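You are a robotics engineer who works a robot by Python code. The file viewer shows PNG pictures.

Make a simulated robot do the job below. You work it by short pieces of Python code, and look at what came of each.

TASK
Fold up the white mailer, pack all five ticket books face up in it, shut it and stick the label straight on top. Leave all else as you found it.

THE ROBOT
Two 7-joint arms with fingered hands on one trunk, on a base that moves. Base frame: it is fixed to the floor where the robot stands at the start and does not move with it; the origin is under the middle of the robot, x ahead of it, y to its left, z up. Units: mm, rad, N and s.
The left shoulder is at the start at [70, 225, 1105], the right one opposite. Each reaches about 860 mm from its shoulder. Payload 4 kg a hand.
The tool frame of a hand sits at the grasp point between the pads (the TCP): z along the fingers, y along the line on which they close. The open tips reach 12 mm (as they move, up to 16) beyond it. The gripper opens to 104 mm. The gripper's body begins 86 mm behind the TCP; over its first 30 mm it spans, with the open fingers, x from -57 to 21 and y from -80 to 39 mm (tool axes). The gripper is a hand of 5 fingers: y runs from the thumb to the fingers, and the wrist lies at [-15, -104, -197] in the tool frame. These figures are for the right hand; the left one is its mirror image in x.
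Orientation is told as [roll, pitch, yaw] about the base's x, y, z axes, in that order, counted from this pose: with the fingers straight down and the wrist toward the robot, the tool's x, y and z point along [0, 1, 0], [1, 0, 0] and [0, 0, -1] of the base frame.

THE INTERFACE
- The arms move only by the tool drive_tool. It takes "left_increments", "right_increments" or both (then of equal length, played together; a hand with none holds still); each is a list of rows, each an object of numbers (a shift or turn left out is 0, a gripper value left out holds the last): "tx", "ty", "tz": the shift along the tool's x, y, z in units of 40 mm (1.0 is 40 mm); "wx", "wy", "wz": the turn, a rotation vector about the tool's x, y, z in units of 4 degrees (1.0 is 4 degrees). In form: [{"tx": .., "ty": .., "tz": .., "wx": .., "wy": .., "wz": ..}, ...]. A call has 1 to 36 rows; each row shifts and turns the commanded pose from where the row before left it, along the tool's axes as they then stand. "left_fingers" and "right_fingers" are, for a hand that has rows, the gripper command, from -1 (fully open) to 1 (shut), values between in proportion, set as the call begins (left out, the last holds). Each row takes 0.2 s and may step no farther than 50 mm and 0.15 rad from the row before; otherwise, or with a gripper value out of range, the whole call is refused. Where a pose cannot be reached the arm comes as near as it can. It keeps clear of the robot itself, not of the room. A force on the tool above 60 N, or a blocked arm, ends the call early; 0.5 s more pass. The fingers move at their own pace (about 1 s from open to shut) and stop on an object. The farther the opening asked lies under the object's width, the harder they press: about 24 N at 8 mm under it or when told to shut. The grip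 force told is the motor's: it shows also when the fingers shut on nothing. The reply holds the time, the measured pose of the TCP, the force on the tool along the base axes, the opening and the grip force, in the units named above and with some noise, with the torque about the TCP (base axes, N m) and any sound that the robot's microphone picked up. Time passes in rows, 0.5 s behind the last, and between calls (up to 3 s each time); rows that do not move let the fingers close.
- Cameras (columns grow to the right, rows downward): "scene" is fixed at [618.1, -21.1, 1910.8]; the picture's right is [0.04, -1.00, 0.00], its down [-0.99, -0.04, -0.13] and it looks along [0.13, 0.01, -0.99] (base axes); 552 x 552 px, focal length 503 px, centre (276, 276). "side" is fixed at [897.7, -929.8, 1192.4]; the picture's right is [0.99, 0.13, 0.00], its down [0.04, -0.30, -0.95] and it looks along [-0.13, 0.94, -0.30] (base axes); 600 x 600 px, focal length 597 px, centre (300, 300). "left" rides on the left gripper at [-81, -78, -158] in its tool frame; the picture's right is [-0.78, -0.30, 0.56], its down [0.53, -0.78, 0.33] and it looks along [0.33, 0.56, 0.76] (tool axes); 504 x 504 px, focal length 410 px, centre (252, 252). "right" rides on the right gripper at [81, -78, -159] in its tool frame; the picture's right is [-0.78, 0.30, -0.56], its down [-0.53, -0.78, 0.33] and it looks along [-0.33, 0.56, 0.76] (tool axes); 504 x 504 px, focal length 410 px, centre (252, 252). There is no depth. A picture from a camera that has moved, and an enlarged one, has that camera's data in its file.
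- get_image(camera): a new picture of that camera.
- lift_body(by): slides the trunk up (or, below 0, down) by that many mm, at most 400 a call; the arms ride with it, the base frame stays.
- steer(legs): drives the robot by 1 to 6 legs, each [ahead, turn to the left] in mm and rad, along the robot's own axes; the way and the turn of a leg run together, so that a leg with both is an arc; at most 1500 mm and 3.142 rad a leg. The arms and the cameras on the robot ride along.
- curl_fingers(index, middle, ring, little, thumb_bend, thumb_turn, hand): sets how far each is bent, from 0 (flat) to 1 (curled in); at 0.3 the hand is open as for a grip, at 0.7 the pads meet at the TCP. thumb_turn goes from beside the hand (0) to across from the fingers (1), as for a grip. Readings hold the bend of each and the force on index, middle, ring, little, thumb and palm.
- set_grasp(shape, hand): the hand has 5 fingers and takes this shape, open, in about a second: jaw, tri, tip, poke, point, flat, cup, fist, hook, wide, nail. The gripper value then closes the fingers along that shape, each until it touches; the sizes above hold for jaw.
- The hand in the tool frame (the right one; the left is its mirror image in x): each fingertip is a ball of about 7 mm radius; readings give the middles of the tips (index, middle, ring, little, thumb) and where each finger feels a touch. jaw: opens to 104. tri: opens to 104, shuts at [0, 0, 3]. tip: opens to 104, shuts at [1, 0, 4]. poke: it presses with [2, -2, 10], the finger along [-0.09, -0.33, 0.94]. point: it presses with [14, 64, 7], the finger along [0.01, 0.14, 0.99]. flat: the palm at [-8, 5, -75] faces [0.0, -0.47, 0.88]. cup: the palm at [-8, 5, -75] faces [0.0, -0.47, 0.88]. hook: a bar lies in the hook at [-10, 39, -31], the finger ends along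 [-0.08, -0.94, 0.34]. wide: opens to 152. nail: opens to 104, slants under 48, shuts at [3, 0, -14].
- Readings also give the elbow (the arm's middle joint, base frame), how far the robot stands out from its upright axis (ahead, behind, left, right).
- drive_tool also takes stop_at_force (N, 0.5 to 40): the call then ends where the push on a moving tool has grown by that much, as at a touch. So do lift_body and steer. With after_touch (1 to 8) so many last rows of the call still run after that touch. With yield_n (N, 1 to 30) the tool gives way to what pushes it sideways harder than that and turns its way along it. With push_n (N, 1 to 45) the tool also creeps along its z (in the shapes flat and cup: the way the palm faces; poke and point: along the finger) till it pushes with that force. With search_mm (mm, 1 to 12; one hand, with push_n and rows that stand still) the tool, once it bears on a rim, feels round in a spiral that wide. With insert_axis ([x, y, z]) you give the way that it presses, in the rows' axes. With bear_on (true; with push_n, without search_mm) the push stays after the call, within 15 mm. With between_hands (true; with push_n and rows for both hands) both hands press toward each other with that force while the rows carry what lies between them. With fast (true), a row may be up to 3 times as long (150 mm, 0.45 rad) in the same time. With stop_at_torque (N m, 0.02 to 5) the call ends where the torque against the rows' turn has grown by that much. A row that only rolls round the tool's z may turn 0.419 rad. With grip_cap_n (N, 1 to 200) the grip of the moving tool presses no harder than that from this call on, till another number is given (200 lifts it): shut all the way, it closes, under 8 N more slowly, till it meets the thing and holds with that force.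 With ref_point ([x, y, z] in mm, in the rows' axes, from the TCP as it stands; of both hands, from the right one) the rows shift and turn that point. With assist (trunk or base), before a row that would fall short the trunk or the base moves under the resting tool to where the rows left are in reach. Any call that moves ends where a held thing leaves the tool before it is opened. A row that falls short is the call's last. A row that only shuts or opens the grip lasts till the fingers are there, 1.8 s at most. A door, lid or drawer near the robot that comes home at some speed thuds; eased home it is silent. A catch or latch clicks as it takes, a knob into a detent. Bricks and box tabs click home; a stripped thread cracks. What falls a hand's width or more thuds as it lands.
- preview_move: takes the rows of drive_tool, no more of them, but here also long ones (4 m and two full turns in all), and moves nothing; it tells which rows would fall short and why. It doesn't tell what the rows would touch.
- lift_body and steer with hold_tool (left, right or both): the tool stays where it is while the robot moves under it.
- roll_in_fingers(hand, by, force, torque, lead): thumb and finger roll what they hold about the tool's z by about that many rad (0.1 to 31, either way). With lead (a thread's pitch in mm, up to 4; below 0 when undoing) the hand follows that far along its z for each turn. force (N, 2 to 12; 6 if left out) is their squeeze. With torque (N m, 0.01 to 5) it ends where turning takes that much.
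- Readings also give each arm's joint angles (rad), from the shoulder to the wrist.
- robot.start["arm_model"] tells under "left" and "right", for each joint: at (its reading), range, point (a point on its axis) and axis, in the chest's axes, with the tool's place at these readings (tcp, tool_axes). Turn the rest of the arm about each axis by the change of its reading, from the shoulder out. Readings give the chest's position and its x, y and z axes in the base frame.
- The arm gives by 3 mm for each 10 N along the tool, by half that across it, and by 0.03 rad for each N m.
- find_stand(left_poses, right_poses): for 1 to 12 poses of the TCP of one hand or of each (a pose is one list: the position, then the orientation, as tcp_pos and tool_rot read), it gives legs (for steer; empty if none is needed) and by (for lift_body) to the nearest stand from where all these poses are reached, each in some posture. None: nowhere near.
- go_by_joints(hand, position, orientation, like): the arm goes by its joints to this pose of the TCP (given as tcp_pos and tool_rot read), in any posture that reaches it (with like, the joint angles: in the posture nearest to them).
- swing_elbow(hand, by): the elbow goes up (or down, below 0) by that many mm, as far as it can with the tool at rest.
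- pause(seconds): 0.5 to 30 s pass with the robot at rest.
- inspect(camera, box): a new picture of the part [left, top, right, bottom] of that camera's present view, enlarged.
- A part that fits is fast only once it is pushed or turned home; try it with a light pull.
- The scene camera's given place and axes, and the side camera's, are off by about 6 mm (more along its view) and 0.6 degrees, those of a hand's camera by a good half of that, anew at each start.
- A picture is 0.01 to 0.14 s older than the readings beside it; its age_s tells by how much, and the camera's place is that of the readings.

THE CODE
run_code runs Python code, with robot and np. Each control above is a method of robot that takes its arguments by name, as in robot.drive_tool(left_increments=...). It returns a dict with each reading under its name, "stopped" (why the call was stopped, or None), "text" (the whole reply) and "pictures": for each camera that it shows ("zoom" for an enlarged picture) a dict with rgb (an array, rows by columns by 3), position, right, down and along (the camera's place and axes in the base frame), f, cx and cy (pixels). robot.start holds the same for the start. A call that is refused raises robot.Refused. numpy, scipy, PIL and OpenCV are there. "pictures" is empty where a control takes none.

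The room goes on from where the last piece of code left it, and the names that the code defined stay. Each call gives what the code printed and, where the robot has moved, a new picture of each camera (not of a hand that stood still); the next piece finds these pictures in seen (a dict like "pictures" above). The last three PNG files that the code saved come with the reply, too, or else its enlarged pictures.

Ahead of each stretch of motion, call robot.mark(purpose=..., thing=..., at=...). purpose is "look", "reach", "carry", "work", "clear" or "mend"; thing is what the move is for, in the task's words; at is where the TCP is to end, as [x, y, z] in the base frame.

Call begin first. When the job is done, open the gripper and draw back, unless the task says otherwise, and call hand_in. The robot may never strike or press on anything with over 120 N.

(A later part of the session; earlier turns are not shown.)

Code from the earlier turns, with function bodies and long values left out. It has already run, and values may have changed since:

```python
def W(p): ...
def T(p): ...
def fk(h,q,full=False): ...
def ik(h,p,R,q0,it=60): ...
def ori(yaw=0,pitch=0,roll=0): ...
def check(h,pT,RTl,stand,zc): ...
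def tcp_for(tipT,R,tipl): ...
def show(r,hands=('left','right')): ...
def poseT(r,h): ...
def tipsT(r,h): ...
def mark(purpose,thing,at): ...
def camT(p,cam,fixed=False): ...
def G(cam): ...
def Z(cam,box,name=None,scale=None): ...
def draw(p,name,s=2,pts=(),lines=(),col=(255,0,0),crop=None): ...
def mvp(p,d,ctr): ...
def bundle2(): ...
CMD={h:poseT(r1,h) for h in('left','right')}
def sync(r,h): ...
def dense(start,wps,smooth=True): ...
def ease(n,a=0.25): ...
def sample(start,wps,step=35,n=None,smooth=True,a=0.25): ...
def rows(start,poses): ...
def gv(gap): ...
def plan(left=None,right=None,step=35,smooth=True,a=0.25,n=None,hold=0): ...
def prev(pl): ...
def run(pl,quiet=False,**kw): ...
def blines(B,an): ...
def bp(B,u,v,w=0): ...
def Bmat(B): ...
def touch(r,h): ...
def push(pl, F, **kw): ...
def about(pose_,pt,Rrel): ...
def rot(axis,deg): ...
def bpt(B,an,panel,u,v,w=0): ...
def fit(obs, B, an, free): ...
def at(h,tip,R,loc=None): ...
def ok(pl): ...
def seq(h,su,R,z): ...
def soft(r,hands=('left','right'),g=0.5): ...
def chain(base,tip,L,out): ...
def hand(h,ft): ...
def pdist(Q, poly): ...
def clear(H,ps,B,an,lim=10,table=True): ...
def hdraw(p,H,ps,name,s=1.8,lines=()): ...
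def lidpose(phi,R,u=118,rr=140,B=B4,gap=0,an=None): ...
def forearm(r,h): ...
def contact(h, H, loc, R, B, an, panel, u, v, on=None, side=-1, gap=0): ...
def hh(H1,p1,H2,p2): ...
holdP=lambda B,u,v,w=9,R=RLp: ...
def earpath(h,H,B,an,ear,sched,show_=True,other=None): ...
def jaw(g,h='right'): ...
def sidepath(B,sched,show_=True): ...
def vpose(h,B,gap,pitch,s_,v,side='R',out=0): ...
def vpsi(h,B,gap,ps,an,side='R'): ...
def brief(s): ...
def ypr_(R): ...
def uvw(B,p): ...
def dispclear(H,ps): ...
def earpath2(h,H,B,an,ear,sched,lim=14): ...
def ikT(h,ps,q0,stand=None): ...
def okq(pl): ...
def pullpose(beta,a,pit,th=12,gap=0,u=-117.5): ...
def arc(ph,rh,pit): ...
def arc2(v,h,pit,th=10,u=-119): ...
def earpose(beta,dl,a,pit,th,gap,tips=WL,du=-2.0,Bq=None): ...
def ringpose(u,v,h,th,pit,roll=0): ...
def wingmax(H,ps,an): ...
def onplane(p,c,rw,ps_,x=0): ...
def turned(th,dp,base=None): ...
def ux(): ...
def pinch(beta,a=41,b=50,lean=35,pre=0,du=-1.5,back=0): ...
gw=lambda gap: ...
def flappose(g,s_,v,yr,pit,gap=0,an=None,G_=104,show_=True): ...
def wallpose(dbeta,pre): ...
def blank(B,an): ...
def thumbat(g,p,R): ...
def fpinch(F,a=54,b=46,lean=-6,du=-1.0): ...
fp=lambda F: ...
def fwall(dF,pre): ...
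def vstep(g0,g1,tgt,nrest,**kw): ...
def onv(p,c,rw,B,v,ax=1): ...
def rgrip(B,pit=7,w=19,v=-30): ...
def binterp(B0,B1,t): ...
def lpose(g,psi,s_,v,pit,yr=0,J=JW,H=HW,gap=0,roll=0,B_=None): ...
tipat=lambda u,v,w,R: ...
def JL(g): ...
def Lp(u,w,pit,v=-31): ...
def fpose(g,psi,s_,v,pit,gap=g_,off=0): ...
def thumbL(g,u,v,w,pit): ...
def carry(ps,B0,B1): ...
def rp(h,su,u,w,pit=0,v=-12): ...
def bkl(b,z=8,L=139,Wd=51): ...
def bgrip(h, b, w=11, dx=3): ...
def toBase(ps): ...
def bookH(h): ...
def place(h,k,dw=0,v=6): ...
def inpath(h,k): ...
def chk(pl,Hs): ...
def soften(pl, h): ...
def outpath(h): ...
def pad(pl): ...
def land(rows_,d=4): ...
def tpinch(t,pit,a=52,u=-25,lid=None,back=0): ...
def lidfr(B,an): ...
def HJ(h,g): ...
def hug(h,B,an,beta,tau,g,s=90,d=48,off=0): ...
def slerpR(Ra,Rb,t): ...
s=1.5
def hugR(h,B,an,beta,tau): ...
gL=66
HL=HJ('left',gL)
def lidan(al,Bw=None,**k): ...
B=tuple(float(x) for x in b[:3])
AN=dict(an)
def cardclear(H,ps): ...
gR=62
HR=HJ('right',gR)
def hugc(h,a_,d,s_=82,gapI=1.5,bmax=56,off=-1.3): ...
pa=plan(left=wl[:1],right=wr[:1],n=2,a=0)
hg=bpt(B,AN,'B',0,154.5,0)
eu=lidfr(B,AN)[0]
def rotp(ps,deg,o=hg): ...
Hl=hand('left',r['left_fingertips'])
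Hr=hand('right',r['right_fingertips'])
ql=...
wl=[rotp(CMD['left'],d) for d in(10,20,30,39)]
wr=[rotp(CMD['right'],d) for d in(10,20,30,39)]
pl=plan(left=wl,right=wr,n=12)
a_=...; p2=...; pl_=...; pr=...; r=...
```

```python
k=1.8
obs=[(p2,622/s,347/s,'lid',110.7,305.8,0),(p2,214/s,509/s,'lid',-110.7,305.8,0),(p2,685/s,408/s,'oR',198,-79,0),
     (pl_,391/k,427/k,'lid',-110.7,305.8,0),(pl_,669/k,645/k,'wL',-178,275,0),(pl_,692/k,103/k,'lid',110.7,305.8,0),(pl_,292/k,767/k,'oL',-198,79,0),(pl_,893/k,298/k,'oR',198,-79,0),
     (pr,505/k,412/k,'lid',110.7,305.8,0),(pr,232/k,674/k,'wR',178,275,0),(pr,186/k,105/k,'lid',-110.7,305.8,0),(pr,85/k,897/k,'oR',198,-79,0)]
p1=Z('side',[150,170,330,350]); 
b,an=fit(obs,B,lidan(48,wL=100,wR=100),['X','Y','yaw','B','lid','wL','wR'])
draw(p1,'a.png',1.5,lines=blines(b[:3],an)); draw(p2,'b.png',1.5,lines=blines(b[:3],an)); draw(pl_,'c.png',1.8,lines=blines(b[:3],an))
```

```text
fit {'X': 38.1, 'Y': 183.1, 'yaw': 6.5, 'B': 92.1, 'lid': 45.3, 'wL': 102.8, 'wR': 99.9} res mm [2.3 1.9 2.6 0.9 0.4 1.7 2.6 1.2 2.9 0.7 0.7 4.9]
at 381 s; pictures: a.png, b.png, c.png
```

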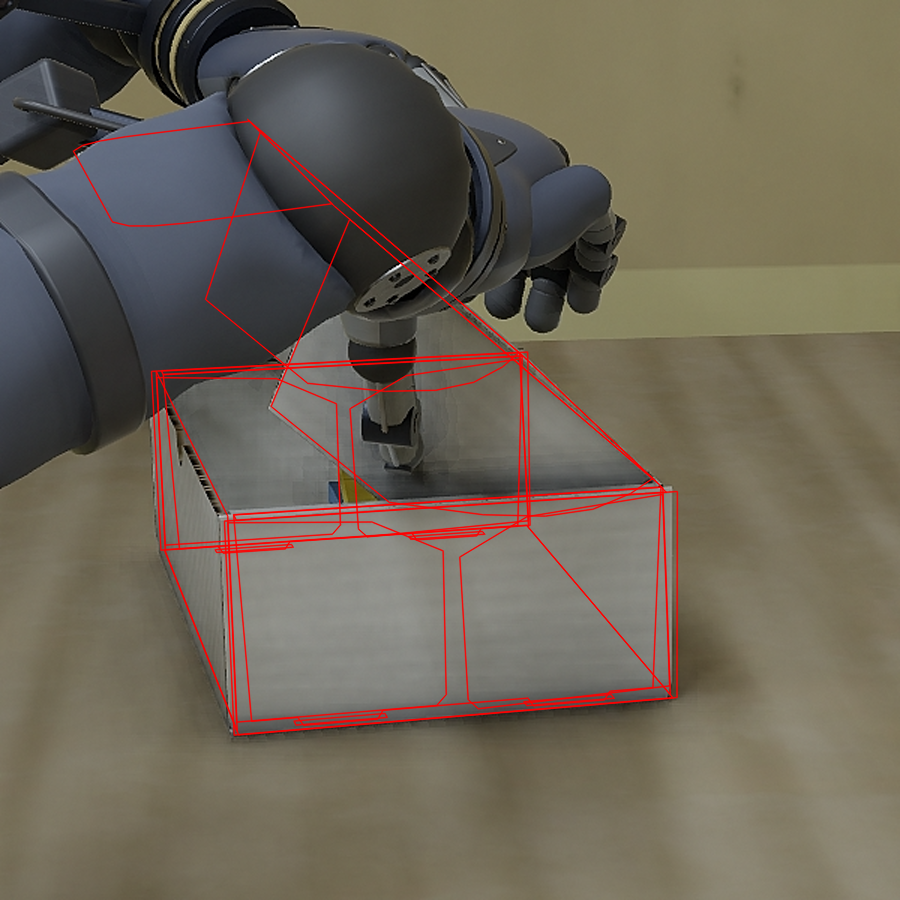

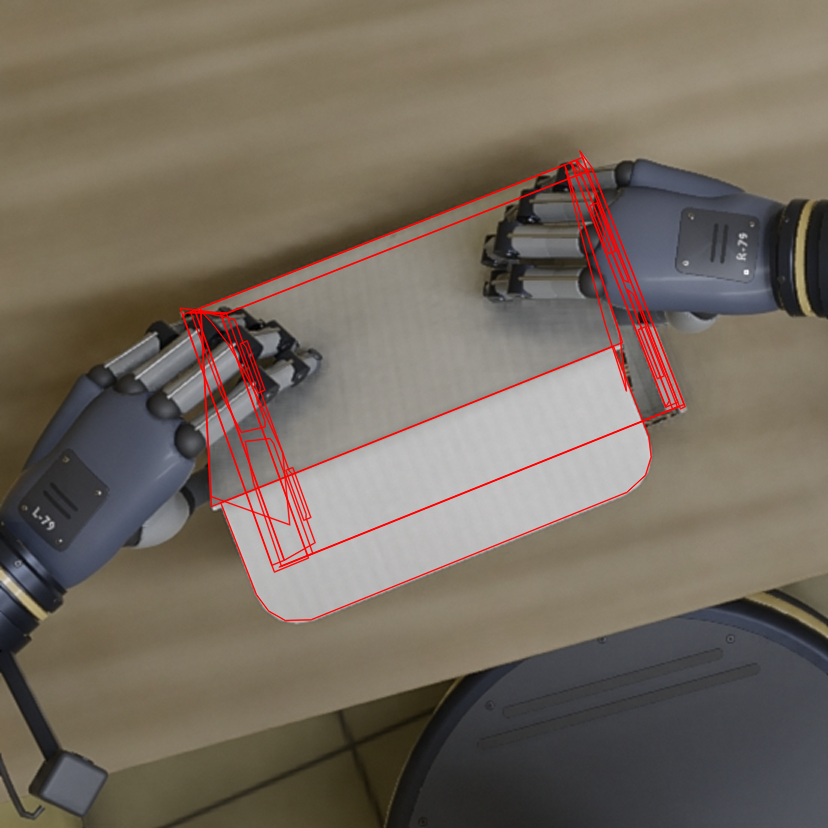

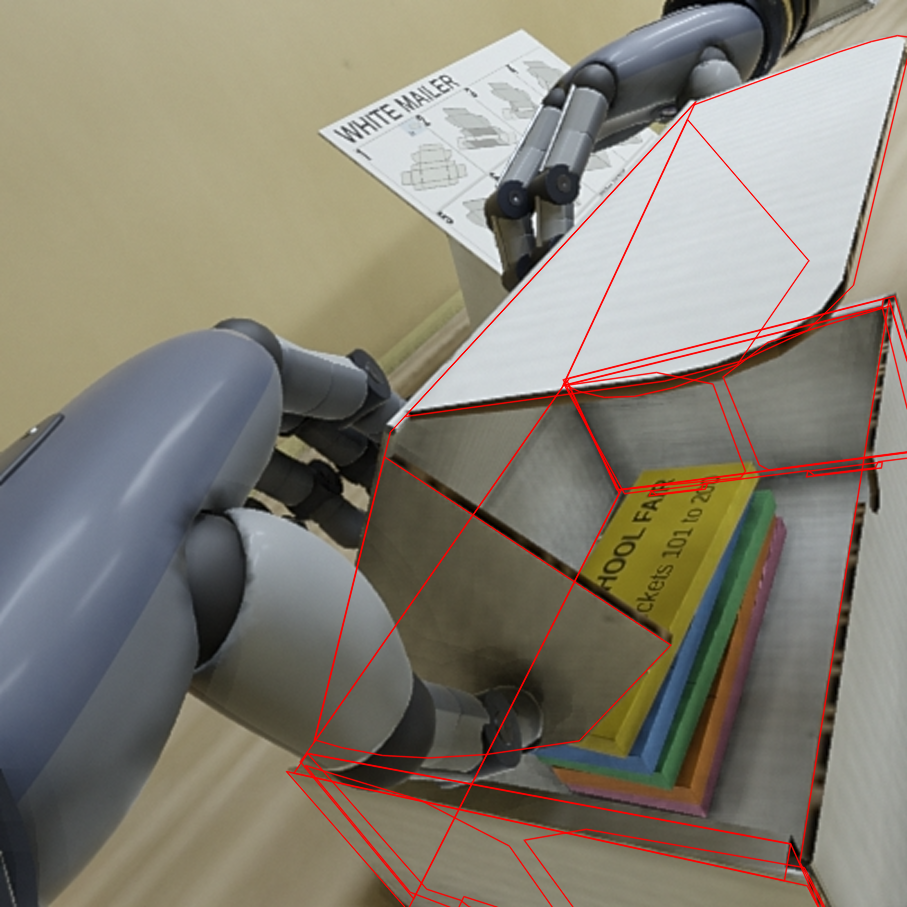

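```python
B=tuple(float(x) for x in b[:3]); AN=dict(an,F=88)
def tpush(al,t,pit,a=42,u=45,Bw=None,g=66,off=-1.3,yaw=0):
    a_=lidan(al,Bw,tuck=t,wL=90,wR=90); R=ori(B[2]+yaw,pit); p=bpt(B,a_,'tuck',u,305.8+a,-(9+off))
    return (p-R@jaw(g,'left')[4],R),a_
Hr=hand('right',r['right_fingertips']); pmR=poseT(r,'right')
for g in(66,):
  H=HJ('left',g); q=np.array([1.0,.4,-1.3,2.1,-.4,-1.5,1.3])
  for u in(30,45):
    for al,t,pit,a,Bw in[(47.5,48,-2,46,92),(48.5,60,0,45,92),(50,75,6,44,91),(52,90,14,43,90),(55,106,22,42,88),(62,104,26,42,88),(68,100,26,40,88)]:
        ps,a_=tpush(al,t,pit,a,u,Bw,g); q,ep,er,mg,el=ikT('left',ps,q)
        tip=uvw(B,bpt(B,a_,'tuck',0,377,-1.5))
        print(g,u,al,t,uvw(B,ps[0]).round(),[c[:3] for c in clear(H,ps,B,a_,30)[:3]],hh(H,ps,Hr,pmR),'tip',tip[1:].round(),'q',q.round(1),round(mg,2))
```

```text
66 30 47.5 48 [ 30. -42. 185.] [(-1.8, 'tuck', 'T3'), (14.3, 'lid', 'M3')] (23, 'I3', 'I2') tip [-108.  175.] q [ 1.9  0.1 -1.8  1.9  1.2 -1.5  2. ] 0.49
66 30 48.5 60 [ 30. -43. 174.] [(-1.8, 'tuck', 'T3'), (9.3, 'lid', 'M3')] (20, 'I3', 'I2') tip [-107.  158.] q [ 1.9  0.1 -1.8  2.   1.2 -1.5  2. ] 0.47
66 30 50 75 [ 30. -40. 164.] [(-1.8, 'tuck', 'T3'), (8.5, 'lid', 'M3')] (16, 'I3', 'I2') tip [-99. 136.] q [ 1.8  0.1 -1.8  2.   1.  -1.6  2.1] 0.41
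66 30 52 90 [ 30. -35. 155.] [(-1.8, 'tuck', 'T3'), (11.7, 'lid', 'M3')] (14, 'I3', 'I2') tip [-87. 116.] q [ 1.8  0.  -1.9  2.   0.9 -1.7  2.2] 0.31
66 30 55 106 [ 30. -28. 146.] [(-1.8, 'tuck', 'T3'), (16.3, 'lid', 'M3')] (11, 'I3', 'I3') tip [-68.  98.] q [ 1.7  0.  -1.9  2.   0.7 -1.8  2.2] 0.18
66 30 62 104 [ 30. -36. 131.] [(-1.8, 'tuck', 'T3'), (13.8, 'lid', 'M3'), (23.9, 'F', 'T3')] (12, 'I3', 'I3') tip [-72.  81.] q [ 1.6 -0.  -1.9  2.1  0.5 -1.9  2.2] 0.08
66 30 68 100 [ 30. -41. 118.] [(-1.8, 'tuck', 'T3'), (10.1, 'F', 'T3'), (10.3, 'lid', 'M3')] (15, 'I3', 'I3') tip [-76.  66.] q [ 1.5  0.  -1.9  2.   0.4 -2.   2.1] 0.03
66 45 47.5 48 [ 45. -42. 185.] [(-1.8, 'tuck', 'T3'), (14.3, 'lid', 'M3')] (11, 'I3', 'I2') tip [-108.  175.] q [ 1.9  0.1 -1.8  1.9  1.2 -1.5  2. ] 0.48
66 45 48.5 60 [ 45. -43. 174.] [(-1.8, 'tuck', 'T3'), (9.3, 'lid', 'M3')] (9, 'I3', 'I2') tip [-107.  158.] q [ 1.8  0.1 -1.8  1.9  1.2 -1.5  2. ] 0.47
66 45 50 75 [ 45. -40. 164.] [(-1.8, 'tuck', 'T3'), (8.5, 'lid', 'M3')] (5, 'I3', 'I2') tip [-99. 136.] q [ 1.8  0.  -1.8  2.   1.  -1.6  2.1] 0.41
66 45 52 90 [ 45. -35. 155.] [(-1.8, 'tuck', 'T3'), (11.7, 'lid', 'M3')] (1, 'I3', 'I2') tip [-87. 116.] q [ 1.8  0.  -1.9  2.   0.9 -1.7  2.1] 0.31
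66 45 55 106 [ 45. -28. 146.] [(-1.8, 'tuck', 'T3'), (16.3, 'lid', 'M3')] (-2, 'I3', 'I2') tip [-68.  98.] q [ 1.7 -0.  -1.9  2.   0.7 -1.8  2.2] 0.19
66 45 62 104 [ 45. -36. 131.] [(-1.8, 'tuck', 'T3'), (13.8, 'lid', 'M3'), (23.9, 'F', 'T3')] (1, 'I3', 'I3') tip [-72.  81.] q [ 1.6 -0.  -1.9  2.   0.5 -1.9  2.2] 0.08
66 45 68 100 [ 45. -41. 118.] [(-1.8, 'tuck', 'T3'), (10.1, 'F', 'T3'), (10.3, 'lid', 'M3')] (6, 'I3', 'I3') tip [-76.  66.] q [ 1.5 -0.  -1.9  2.   0.4 -2.   2.1] 0.04
at 381 s; pictures: none, as the robot has not moved
```

```python
def corner(g,be,tau,w=44,gapW=1.0):
    a0=lidan(0,90); R=hugR('right',B,a0,be,tau); J=jaw(g,'right'); dv=R@(J[0]-J[4])
    du=uvw((0,0,B[2]),dv)[0]; u=124+8+5+du
    return (bp(B,u,77.5+7+gapW,w)-R@J[0],R),u
for g,be,tau in[(96,48,50),(96,54,45),(104,52,45),(104,56,40),(90,50,40)]:
    ps,u=corner(g,be,tau); H=HJ('right',g); q,ep,er,mg,el=ikT('right',ps,np.array(r['right_joint angles']))
    print(g,be,tau,'index u',round(u),[c[:3] for c in clear(H,ps,B,lidan(50,wL=90,wR=90),20) if c[1][0]!='e'][:5],q.round(1),round(mg,2),el.round(),cardclear(H,ps),(ps[0]+ps[1]@[-15,-104,-197]).round())
H=HJ('left',66); q=np.array([1.0,.4,-1.3,2.1,-.4,-1.5,1.3]); seq=[]
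for al,t,pit,a,Bw in[(47.5,48,-2,46,92),(48.5,60,0,45,92),(50,75,5,44,91),(52,90,11,43,90),(55,106,17,42,88),(62,104,20,42,88),(68,100,20,40,88)]:
    ps,a_=tpush(al,t,pit,a,0,Bw,66,yaw=-12); q,ep,er,mg,el=ikT('left',ps,q); seq.append(ps)
    print(al,t,uvw(B,ps[0]).round(),[c[:3] for c in clear(H,ps,B,a_,30)[:3]],hh(H,ps,Hr,pmR),'q',q.round(1),round(mg,2))
```

```text
96 48 50 index u 52 [(1.5, 'B', 'I3'), (5.8, 'oR', 'T3'), (13.1, 'iR', 'T3'), (13.1, 'lid', 'I2'), (18.5, 'table', 'R3')] [ 0.9  0.5 -0.8  1.1  1.8 -1.4 -0.4] 0.63 [387.   4. 190.] (118, 'wrist') [294. 300. 184.]
96 54 45 index u 46 [(1.5, 'B', 'I3'), (5.8, 'oR', 'T3'), (13.1, 'iR', 'T3'), (16.1, 'table', 'R3'), (17.0, 'lid', 'I2')] [ 1.   0.4 -0.8  0.8  1.8 -1.5 -0.6] 0.49 [355.  29. 203.] (87, 'wrist') [289. 331. 171.]
104 52 45 index u 42 [(1.5, 'B', 'I3'), (5.8, 'oR', 'T3'), (12.0, 'lid', 'I1'), (13.1, 'iR', 'T3'), (15.9, 'table', 'R3')] [ 0.9  0.4 -0.8  0.9  1.8 -1.5 -0.5] 0.53 [364.  21. 196.] (95, 'wrist') [290. 321. 171.]
104 56 40 index u 38 [(1.5, 'B', 'I3'), (5.8, 'oR', 'T3'), (13.1, 'iR', 'T3'), (13.6, 'table', 'R3'), (16.3, 'lid', 'I2')] [ 1.   0.3 -0.8  0.7  1.9 -1.6 -0.6] 0.4 [330.  42. 210.] (70, 'wrist') [287. 345. 156.]
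90 50 40 index u 55 [(1.5, 'B', 'I3'), (5.8, 'oR', 'T3'), (13.1, 'iR', 'T3'), (13.7, 'table', 'L3'), (20.0, 'lid', 'I2')] [ 0.9  0.4 -0.8  0.8  1.9 -1.5 -0.5] 0.48 [356.  23. 195.] (79, 'wrist') [305. 328. 157.]
47.5 48 [  8. -43. 185.] [(-1.8, 'tuck', 'T3'), (13.0, 'lid', 'I3')] (35, 'I3', 'I2') q [ 1.8  0.3 -1.7  2.1  1.1 -1.5  1.8] 0.46
48.5 60 [  8. -44. 174.] [(-1.8, 'tuck', 'T3'), (8.1, 'lid', 'I3')] (32, 'I3', 'I2') q [ 1.8  0.3 -1.7  2.1  1.  -1.5  1.8] 0.43
50 75 [  8. -41. 163.] [(-1.8, 'tuck', 'T3'), (6.4, 'lid', 'I3')] (28, 'I3', 'I2') q [ 1.7  0.3 -1.8  2.1  0.9 -1.5  1.8] 0.39
52 90 [  8. -36. 153.] [(-1.8, 'tuck', 'T3'), (7.9, 'lid', 'I3')] (26, 'I3', 'I3') q [ 1.6  0.3 -1.8  2.2  0.7 -1.6  1.9] 0.36
55 106 [  8. -27. 143.] [(-1.8, 'tuck', 'T3'), (11.3, 'lid', 'I3')] (24, 'I3', 'I3') q [ 1.5  0.3 -1.8  2.2  0.5 -1.7  1.8] 0.31
62 104 [  8. -34. 127.] [(-1.8, 'tuck', 'T3'), (7.8, 'lid', 'I3'), (23.9, 'F', 'T3')] (24, 'I3', 'I3') q [ 1.3  0.3 -1.7  2.2  0.3 -1.8  1.7] 0.22
68 100 [  8. -39. 114.] [(-1.8, 'tuck', 'T3'), (3.9, 'lid', 'I3'), (10.1, 'F', 'T3')] (25, 'I2', 'I3') q [ 1.1  0.3 -1.5  2.2  0.1 -1.8  1.5] 0.18
at 381 s; pictures: none, as the robot has not moved
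```

```python
thL=jaw(66,'left')[4]; Ra=CMD['left'][1]; Rb=seq[0][1]
print(uvw(B,CMD['left'][0]+Ra@thL),uvw(B,seq[0][0]+Rb@thL))
def byth(uvw_,t): R=slerpR(Ra,Rb,t); return (bp(B,*uvw_)-R@thL,R)
wl=[byth((-128,-10,110),0.0),byth((-140,-22,150),0.15),byth((-125,-50,203),0.5),byth((-55,-74,212),0.88),byth((-4,-79,197),1.0),seq[0]]
pL=sample(CMD['left'],wl,step=30)+sample(seq[0],[seq[1]],n=2,a=0)
a_=lidan(47.4,wL=90,wR=100)
for p in pL: print(uvw(B,p[0]).round(),[c[:3] for c in clear(HL,p,B,a_,22) if c[1][0]!='e'][:3],hh(HL,p,Hr,pmR)[0],dispclear(HL,p)[0])
pl={'left':pL}; ok(pl)
print(robot.preview_move(left_increments=rows(CMD['left'],pL[1::2]+seq[1:]))['text'])
```

```text
[-110.5  -17.4   96.1] [ -0.  -83.3 183.9]
[-94.   6. 127.] [(0.2, 'wL', 'T3'), (6.1, 'lid', 'I3'), (14.9, 'oL', 'T3')] 106 111
[-105.    9.  141.] [(11.3, 'wL', 'T3'), (18.5, 'lid', 'I3')] 118 122
[-114.    2.  169.] [(19.7, 'wL', 'T3')] 132 161
[-114.   -4.  188.] [(18.3, 'wL', 'T3'), (18.6, 'lid', 'T3')] 136 197
[-111.  -10.  205.] [(15.5, 'lid', 'T3'), (18.3, 'wL', 'T3'), (20.1, 'tuck', 'T3')] 139 230
[-106.  -16.  215.] [(19.2, 'lid', 'T3'), (21.1, 'tuck', 'T3')] 139 255
[-98. -21. 216.] [(18.6, 'tuck', 'T3'), (21.4, 'lid', 'T3')] 133 268
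[-82. -27. 216.] [(19.4, 'tuck', 'T3')] 120 287
[-61. -32. 216.] [] 103 302
[-39. -36. 216.] [] 86 319
[ -9. -38. 207.] [(18.4, 'tuck', 'T3')] 57 342
[  5. -39. 196.] [(8.7, 'tuck', 'T3')] 41 351
[  8. -43. 185.] [(-2.1, 'tuck', 'T3'), (12.9, 'lid', 'I3')] 35 350
[  8. -44. 180.] [(-8.1, 'tuck', 'T3'), (9.4, 'lid', 'I3')] 33 349
[  8. -44. 174.] [(-7.8, 'tuck', 'T3'), (5.8, 'lid', 'I3')] 32 348
15 rows ok
every row is in reach
left fingertips at the last pose, as now bent (base frame): [[627.0, 132.0, 974.0], [620.0, 148.0, 973.0], [614.0, 164.0, 976.0], [608.0, 177.0, 987.0], [553.0, 123.0, 948.0]]
at 381 s; pictures: scene, side
```

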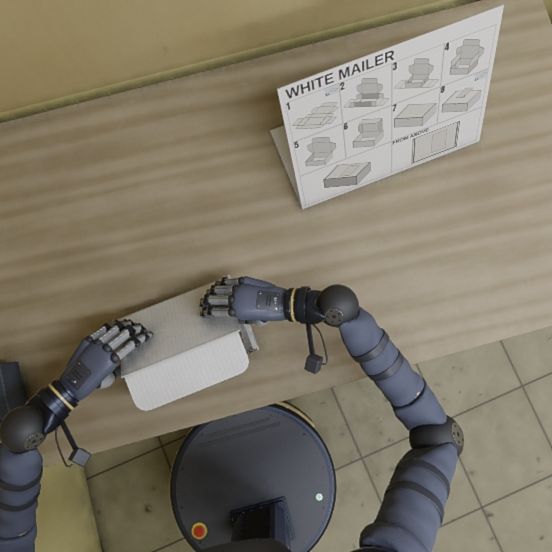

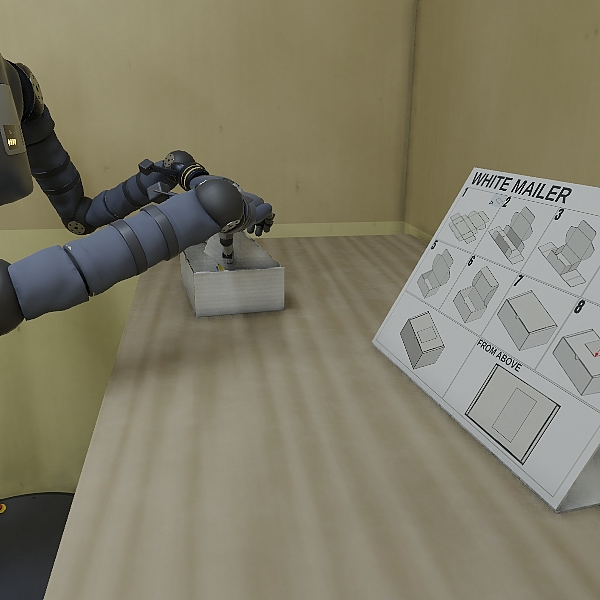

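```python
gL=74; HL=HJ('left',gL); thL=jaw(gL,'left')[4]
seq=[tpush(al,t,pit,a,0,Bw,gL,yaw=-12)[0] for al,t,pit,a,Bw in[(47.5,48,-2,46,92),(48.5,61,0,45,92)]]
Rb=seq[0][1]
wl=[byth((-130,-12,108),0.0),byth((-141,-24,150),0.15),byth((-125,-50,203),0.5),byth((-55,-74,212),0.88),byth((-4,-80,197),1.0),seq[0]]
pL=sample(CMD['left'],wl,step=30)+sample(seq[0],[seq[1]],n=2,a=0)
print([min([c[0] for c in clear(HL,p,B,a_,40) if c[1][0]!='e']) for p in pL], min(hh(HL,p,Hr,pmR)[0] for p in pL))
pl={'left':pL}
if ok(pl):
    mark('reach','tuck flap of the white mailer',seq[1][0])
    r=run(pl,left_fingers=gv(gL)); show(r,('right',)); touch(r,'left'); touch(r,'right'); a_=lidan(48.5,tuck=61,wL=90,wR=100)
    p2=Z('scene',[60,230,300,470]); draw(p2,'b.png',1.5,lines=blines(B,a_))
    pl_=G('left'); pr=G('right'); draw(pl_,'a.png',1.8,lines=blines(B,a_)); draw(pr,'c.png',1.8,lines=blines(B,a_))
```

```text
[2.7, 13.3, 20.7, 19.2, 15.9, 19.2, 18.7, 19.6, 22.7, 25.1, 18.5, 8.9, -2.1, -8.5, -8.4] 27
15 rows ok
L t=384.5 p[ 51.6 146.4 174.5] ypr[-5.6 -0.3 -0.1] F[-0.2  0.3  1.7] gap 73.8 ff[0.0, 0.0, 0.1, 0.0, 1.8, 0.0] q[1.2, 0.22, -1.23, 2.05, 0.67, -1.92, 1.38] elb[-256.4   73.8  259. ]
  > left joints allow a turn about the tool's z of: [4.189, -1.571]
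   off [0.  1.9 0.9] [-0.3 -0.  -0.2]
R t=384.5 p[124.8 194.7 121.6] ypr[60.6 35.1 13.7] F[ 1.8 -0.4  0.8] gap 59.8 ff[0.7, 0.0, 0.1, 0.0, 1.5, 0.0] q[0.38, 0.67, -0.36, 1.81, 1.74, -1.0, -0.74] elb[ 443.7 -125.9  131.1]
  > left joints allow a turn about the tool's z of: [4.189, -1.571]
  touch [None, None, None, None, [-0.1, 2.6, 5.6]] tips [[-6.5, 44.2, 4.3], [11.0, 44.3, 4.0], [29.0, 44.4, 0.0], [41.4, 45.2, -12.7], [0.8, -45.0, 3.5]]
  touch [[3.0, -3.7, 2.9], None, None, None, [3.3, 6.2, 3.9]] tips [[5.3, 37.0, 3.7], [-11.1, 35.8, 3.9], [-28.0, 30.9, -0.3], [-42.0, 33.4, -11.6], [-1.1, -41.4, 2.1]]
at 384 s; pictures: scene, left, side, b.png, a.png, c.png
```

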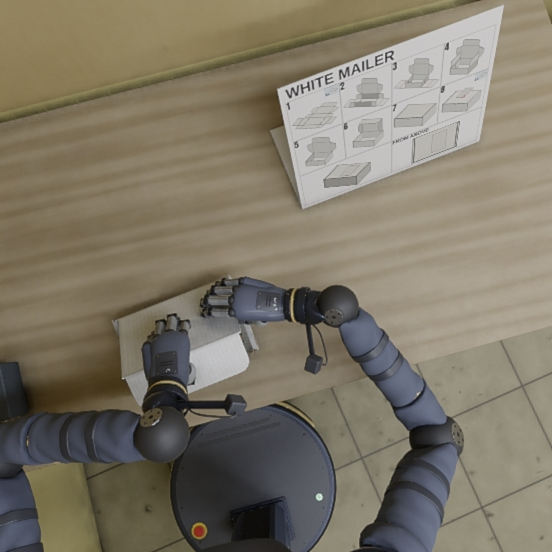

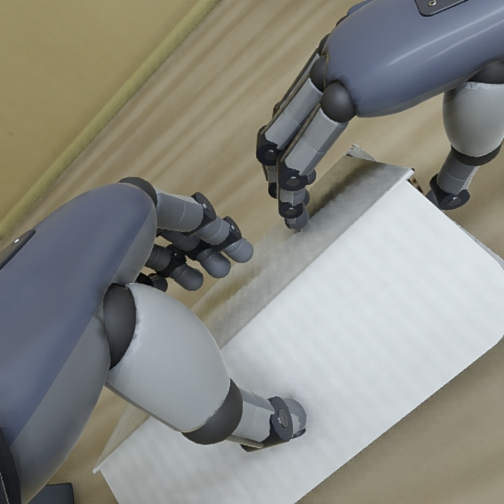

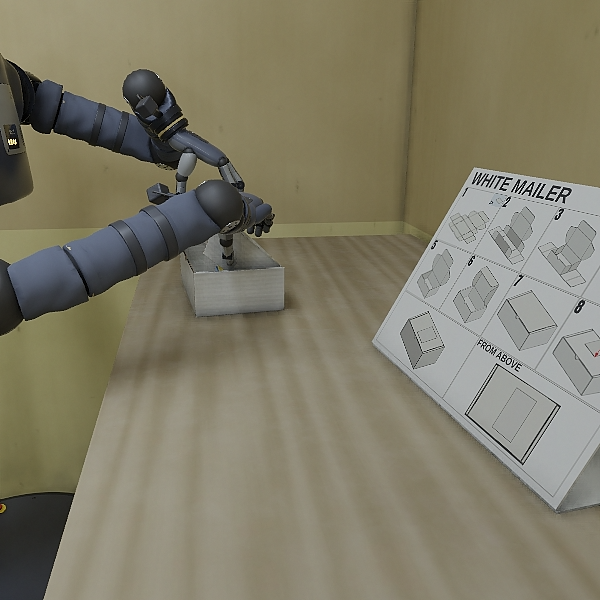

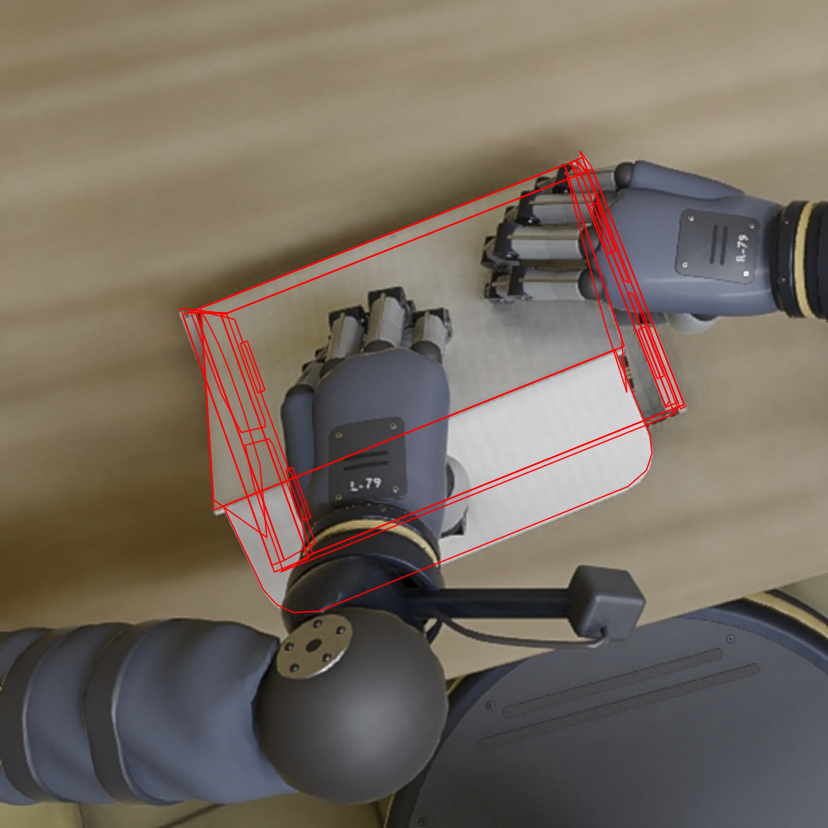

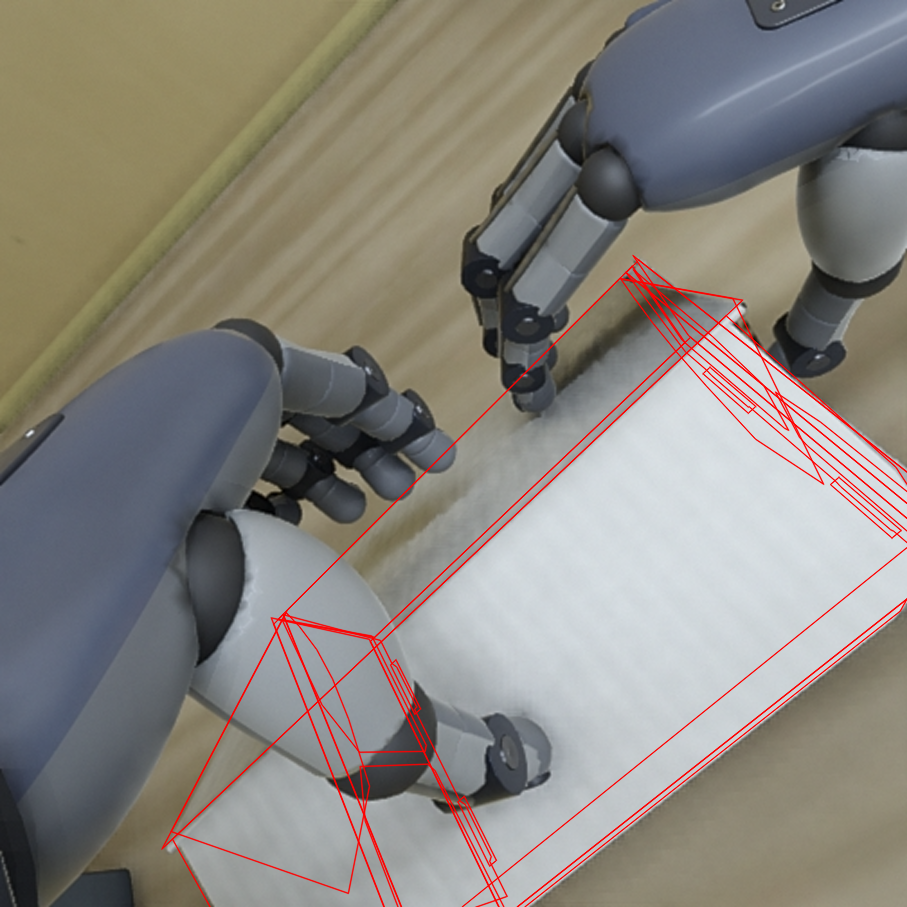

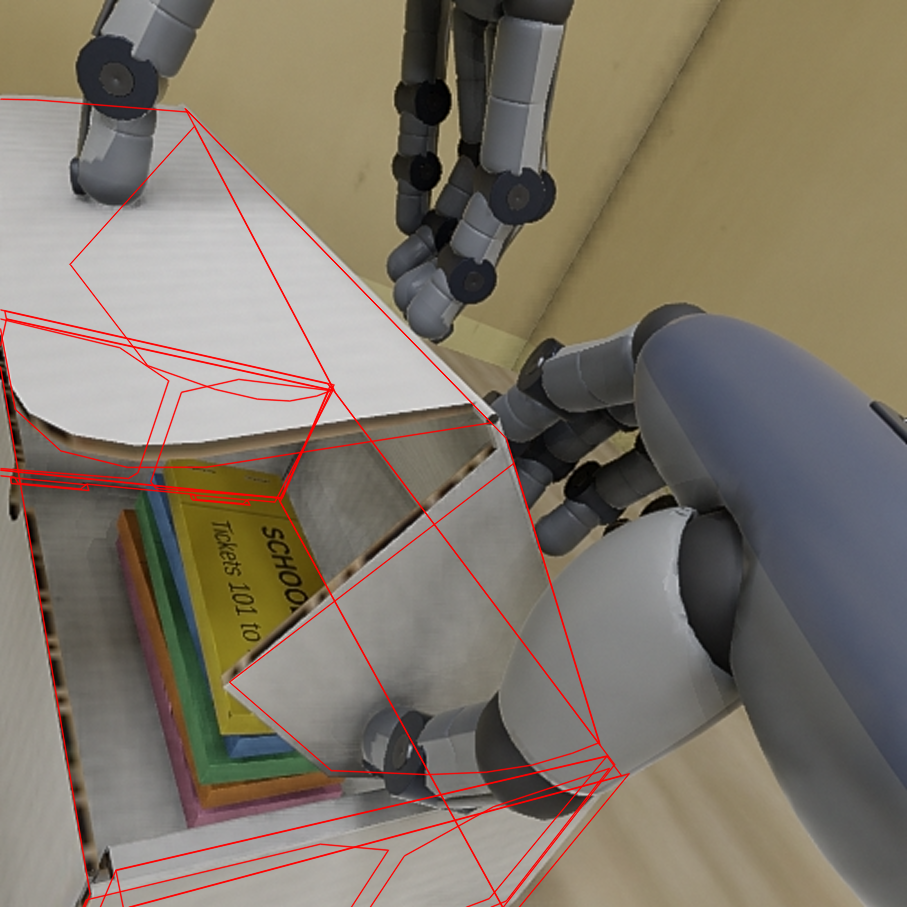

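```python
gR=100; HR=HJ('right',gR); thR=jaw(gR,'right')[4]
Cp,u_=corner(gR,52,47,w=45,gapW=1.0); print(u_,uvw(B,Cp[0]+Cp[1]@thR))
Ra=CMD['right'][1]; Rb=Cp[1]
def bythR(uvw_,t): R=slerpR(Ra,Rb,t); return (bp(B,*uvw_)-R@thR,R)
wr=[bythR((132,-12,103),0.0),bythR((143,8,92),0.35),bythR((143,21,68),0.8),(Cp[0]+bp((0,0,B[2]),2,7,5),Rb),Cp]
pR=sample(CMD['right'],wr,step=26); a_=lidan(48,tuck=61,wL=90,wR=90); pmL=poseT(r,'left')
for p in pR: print(uvw(B,p[0]).round(),[c[:3] for c in clear(HR,p,B,a_,20) if c[1][0]!='e'][:4],hh(HL,pmL,HR,p)[0],cardclear(HR,p)[0])
pl={'right':pR}; ok(pl)
```

```text
44.844337836277546 [137.   19.2  41.9]
[ 92.  10. 132.] [(8.2, 'wR', 'T3'), (11.7, 'oR', 'T3'), (11.7, 'rR', 'T3'), (15.0, 'iR', 'T3')] 25 239
[ 98.  21. 136.] [(14.4, 'wR', 'T3'), (19.3, 'oR', 'T3'), (19.3, 'rR', 'T3')] 36 228
[101.  32. 128.] [(18.6, 'oR', 'T3'), (18.6, 'rR', 'T3'), (19.3, 'wR', 'T3')] 51 210
[103.  40. 117.] [(16.3, 'oR', 'T3'), (16.3, 'rR', 'T3')] 65 193
[104.  47. 107.] [(14.8, 'oR', 'T3'), (14.8, 'rR', 'T3')] 76 177
[103.  52.  96.] [(13.2, 'oR', 'T3'), (13.2, 'rR', 'T3')] 87 159
[101.  56.  83.] [(10.7, 'lid', 'I3'), (10.8, 'B', 'I3'), (12.3, 'oR', 'T3'), (12.9, 'rR', 'T3')] 99 140
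[99. 60. 67.] [(7.1, 'B', 'I3'), (8.3, 'lid', 'I3'), (10.8, 'oR', 'T3'), (16.7, 'rR', 'T3')] 113 118
[96. 63. 50.] [(8.2, 'oR', 'T3'), (8.8, 'B', 'I3'), (15.5, 'iR', 'T3'), (17.5, 'lid', 'I2')] 126 98
[93. 56. 43.] [(1.6, 'B', 'I3'), (5.8, 'oR', 'T3'), (13.1, 'iR', 'T3'), (13.5, 'lid', 'I2')] 125 100
10 rows ok
at 384 s; pictures: scene, side
```

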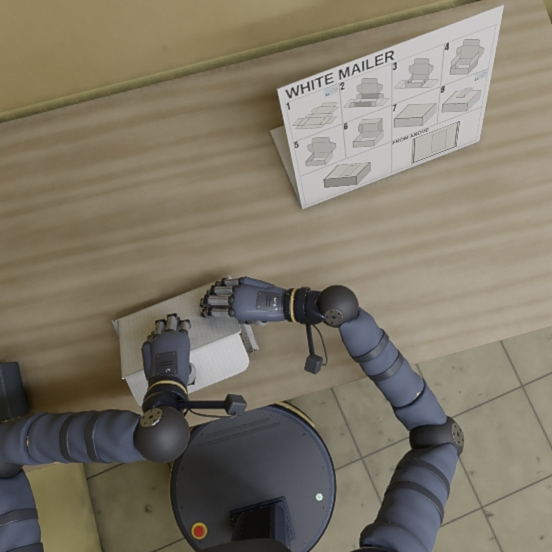

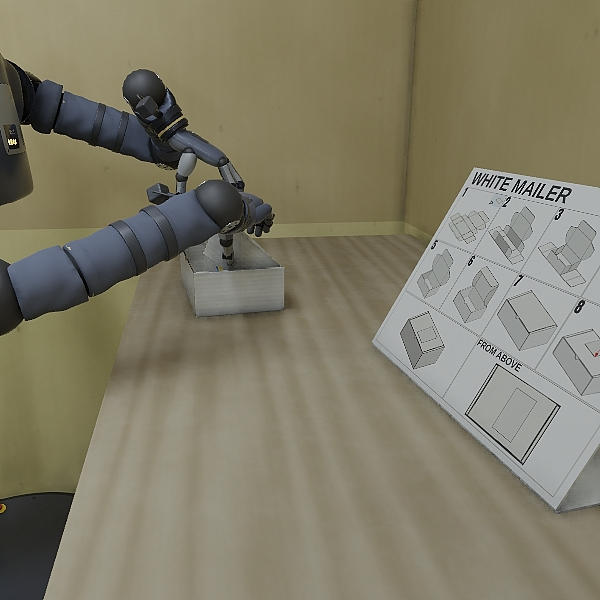

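```python
mark('reach','back corner of the white mailer (to steady it)',Cp[0])
r=run(pl,right_fingers=gv(gR)); show(r,('left',)); touch(r,'left'); touch(r,'right')
p2=Z('scene',[60,230,300,470]); draw(p2,'b.png',1.5,lines=blines(B,a_))
p1=Z('side',[150,170,330,350]); draw(p1,'a.png',1.5,lines=blines(B,a_)); pr=G('right'); draw(pr,'c.png',1.8,lines=blines(B,a_))
```

```text
R t=387.0 p[125.1 249.7  43.5] ypr[58.1 -0.1 43.3] F[ 0.4 -0.3  0.1] gap 94.8 ff[0.1, 0.0, 0.0, 0.1, 0.0, 0.0] q[0.89, 0.39, -0.7, 0.95, 1.7, -1.52, -0.51] elb[359.7  10.5 186.7]
  > right joints allow a turn about the tool's z of: [2.618, -0.524]
   off [0.6 0.5 0.3] [-0.3  0.1 -0.4]
L t=387.0 p[ 52.  146.5 173.7] ypr[-5.6 -0.3 -0.1] F[ 0.5 -0.9  2.5] gap 77.1 ff[0.0, 0.0, 0.1, 0.1, 1.8, 0.1] q[1.2, 0.22, -1.23, 2.06, 0.67, -1.92, 1.38] elb[-257.6   74.8  259.3]
  > right joints allow a turn about the tool's z of: [2.618, -0.524]
  touch [None, None, None, None, [1.6, 1.9, 5.5]] tips [[-6.5, 44.2, 4.3], [11.0, 44.3, 4.0], [29.0, 44.4, 0.0], [41.4, 45.2, -12.7], [-0.1, -45.1, 4.1]]
  touch [None, None, None, None, None] tips [[5.8, 56.6, 2.7], [-10.9, 56.9, 3.4], [-27.5, 56.7, -0.1], [-42.7, 56.3, -18.9], [0.3, -58.4, 2.5]]
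at 387 s; pictures: scene, right, left, side, b.png, a.png, c.png
```

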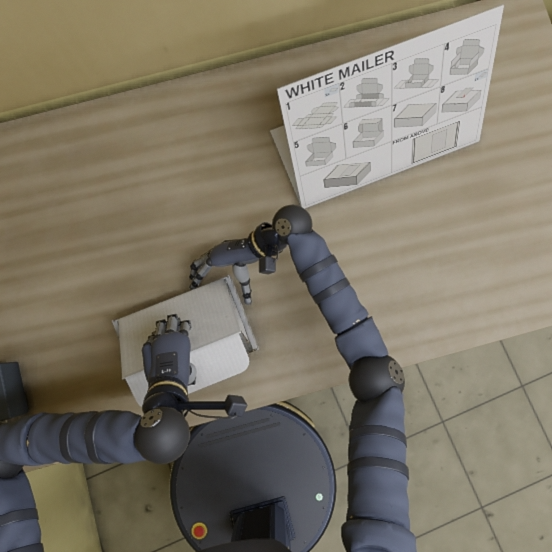

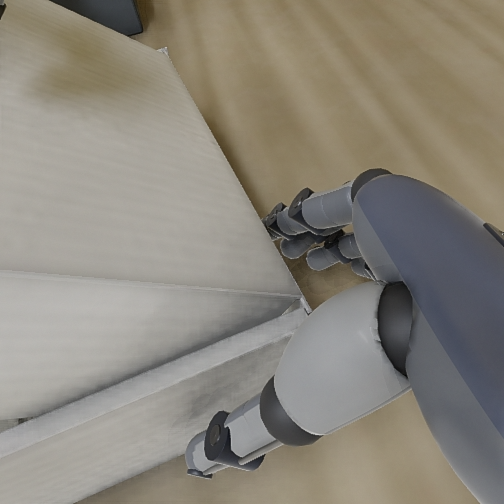

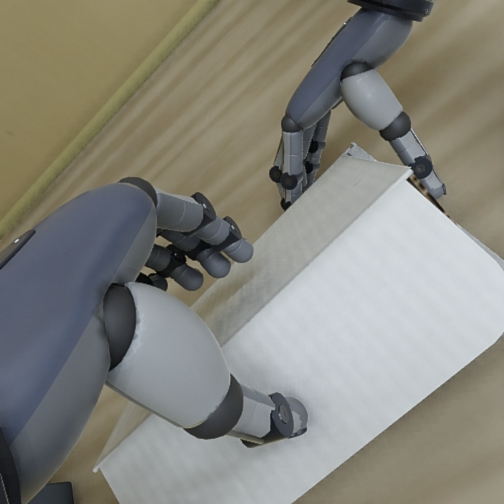

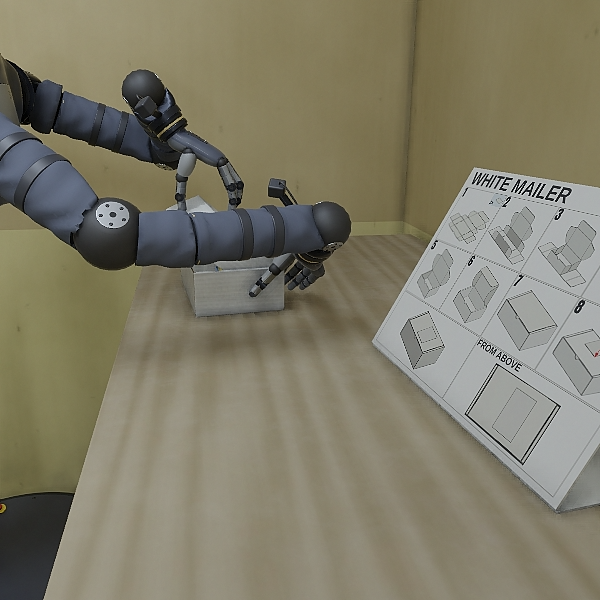

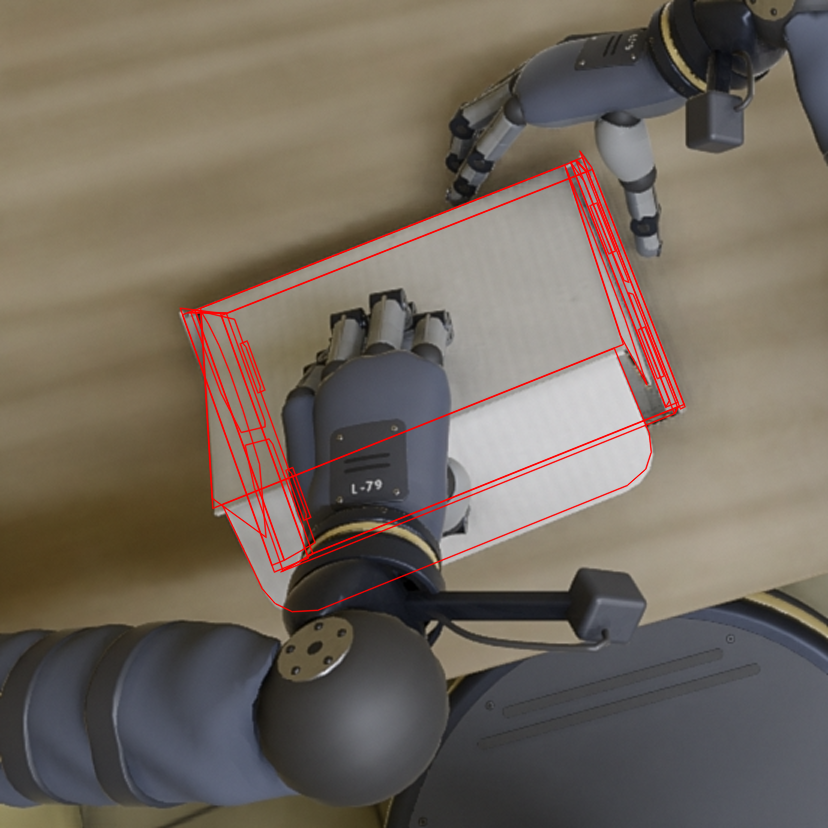

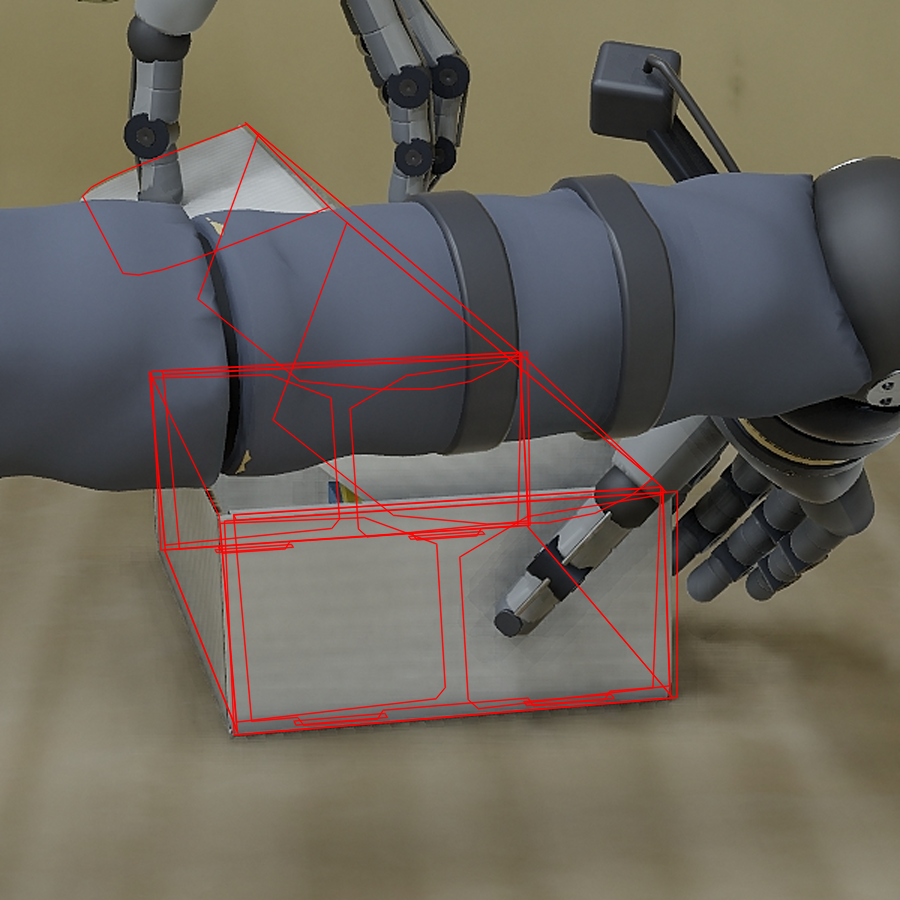

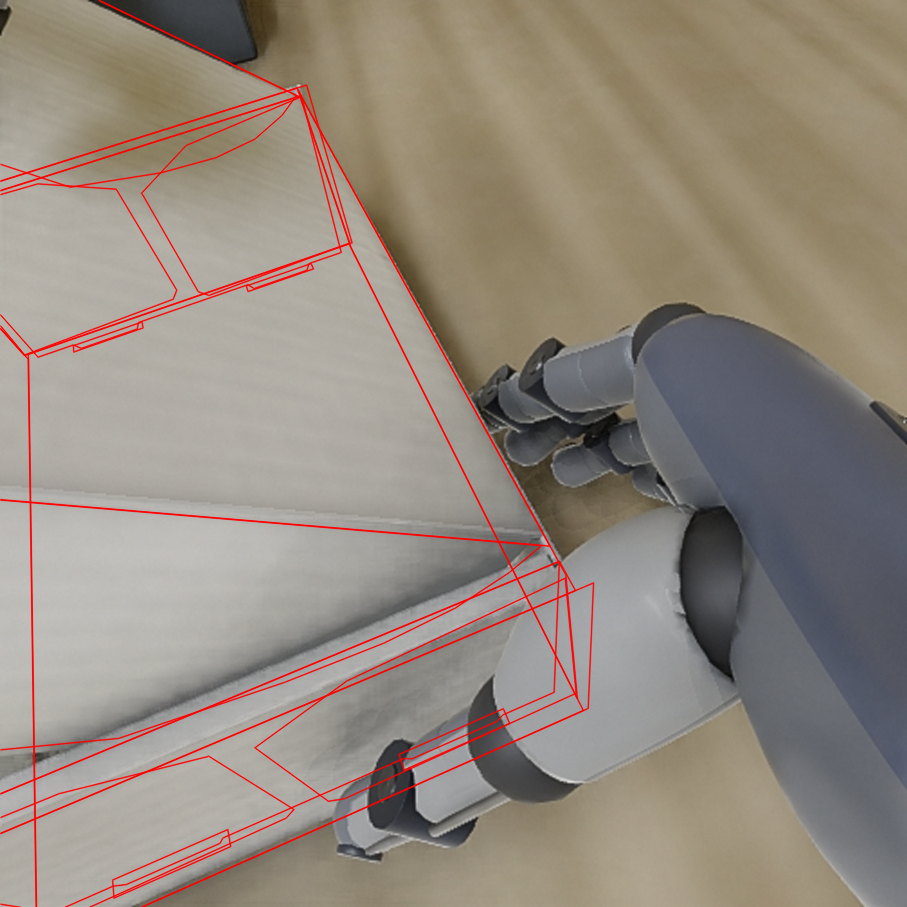

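```python
Bs=tuple(bp(B,0,2)[:2])+(B[2],)
def tpush2(al,t,pit,a,Bw,sh,off=-2.6,g=None):
    g=g or gL; Bs=tuple(bp(B,0,sh)[:2])+(B[2],)
    a_=lidan(al,Bw,tuck=t,wL=90,wR=90); R=ori(B[2]-12,pit); p=bpt(Bs,a_,'tuck',0,305.8+a,-(9+off))
    return (p-R@jaw(g,'left')[4],R),a_,Bs
wl=[]
for al,t,pit,a,Bw,sh in[(50,75,4,43,92,0),(52,90,10,42,91,1.5),(55,104,15,41,89,2),(59,107,18,40.5,88,2)]:
    ps,a_,Bs=tpush2(al,t,pit,a,Bw,sh); wl.append(ps)
    print(al,t,uvw(B,ps[0]).round(),[c[:3] for c in clear(HL,ps,Bs,a_,30)[:3]],'tip',uvw(Bs,bpt(Bs,a_,'tuck',0,377,-1.5))[1:].round())
pl=plan(left=wl,n=10)
if ok(pl):
    mark('work','tuck flap of the white mailer',wl[-1][0])
    r=run(pl); show(r,('right',)); touch(r,'left'); touch(r,'right')
    pl_=G('left'); draw(pl_,'b.png',1.8,lines=blines(Bs,a_))
    p1=Z('side',[150,170,330,350]); draw(p1,'a.png',1.5,lines=blines(Bs,a_)); pr=G('right'); draw(pr,'c.png',1.8,lines=blines(Bs,a_))
```

```text
50 75 [  9. -37. 162.] [(-3.1, 'tuck', 'T3'), (11.2, 'lid', 'I3')] tip [-100.  136.]
52 90 [  9. -30. 153.] [(-3.1, 'tuck', 'T3'), (13.5, 'lid', 'I3')] tip [-88. 116.]
55 104 [  9. -22. 143.] [(-3.1, 'tuck', 'T3'), (16.4, 'lid', 'I3')] tip [-72.  99.]
59 107 [  8. -23. 135.] [(-3.1, 'tuck', 'T3'), (16.3, 'lid', 'I3')] tip [-68.  88.]
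10 rows ok
L t=389.6 p[ 48.7 162.  135.9] ypr[-5.6 17.5 -0.1] F[-0.5 -4.6  4. ] gap 73.0 ff[0.1, 0.0, 0.0, 0.1, 4.9, 0.0] q[1.2, 0.29, -1.51, 2.15, 0.28, -1.79, 1.54] elb[-279.4   69.4  249.8]
  > left joints allow a turn about the tool's z of: [4.538, -0.349]
   off [-0.3  0.6  1. ] [-0.5 -0.1 -0.2]
R t=389.6 p[124.7 249.2  45.4] ypr[58.  -0.1 43.2] F[-1.   3.1  0.2] gap 94.8 ff[3.0, 0.0, 0.0, 0.0, 0.0, 0.1] q[0.9, 0.4, -0.7, 0.95, 1.7, -1.52, -0.5] elb[362.5  12.8 185.5]
  > left joints allow a turn about the tool's z of: [4.538, -0.349]
  touch [None, None, None, None, [1.5, 5.4, 3.2]] tips [[-6.5, 44.2, 4.3], [11.0, 44.3, 4.0], [29.0, 44.4, 0.0], [41.4, 45.2, -12.7], [0.9, -45.7, 2.8]]
  touch [[3.3, -3.2, 4.1], None, None, None, None] tips [[6.1, 58.5, 2.3], [-10.9, 56.9, 3.4], [-27.5, 56.7, -0.1], [-42.7, 56.3, -18.9], [0.3, -58.4, 2.5]]
at 390 s; pictures: scene, left, side, b.png, a.png, c.png
```

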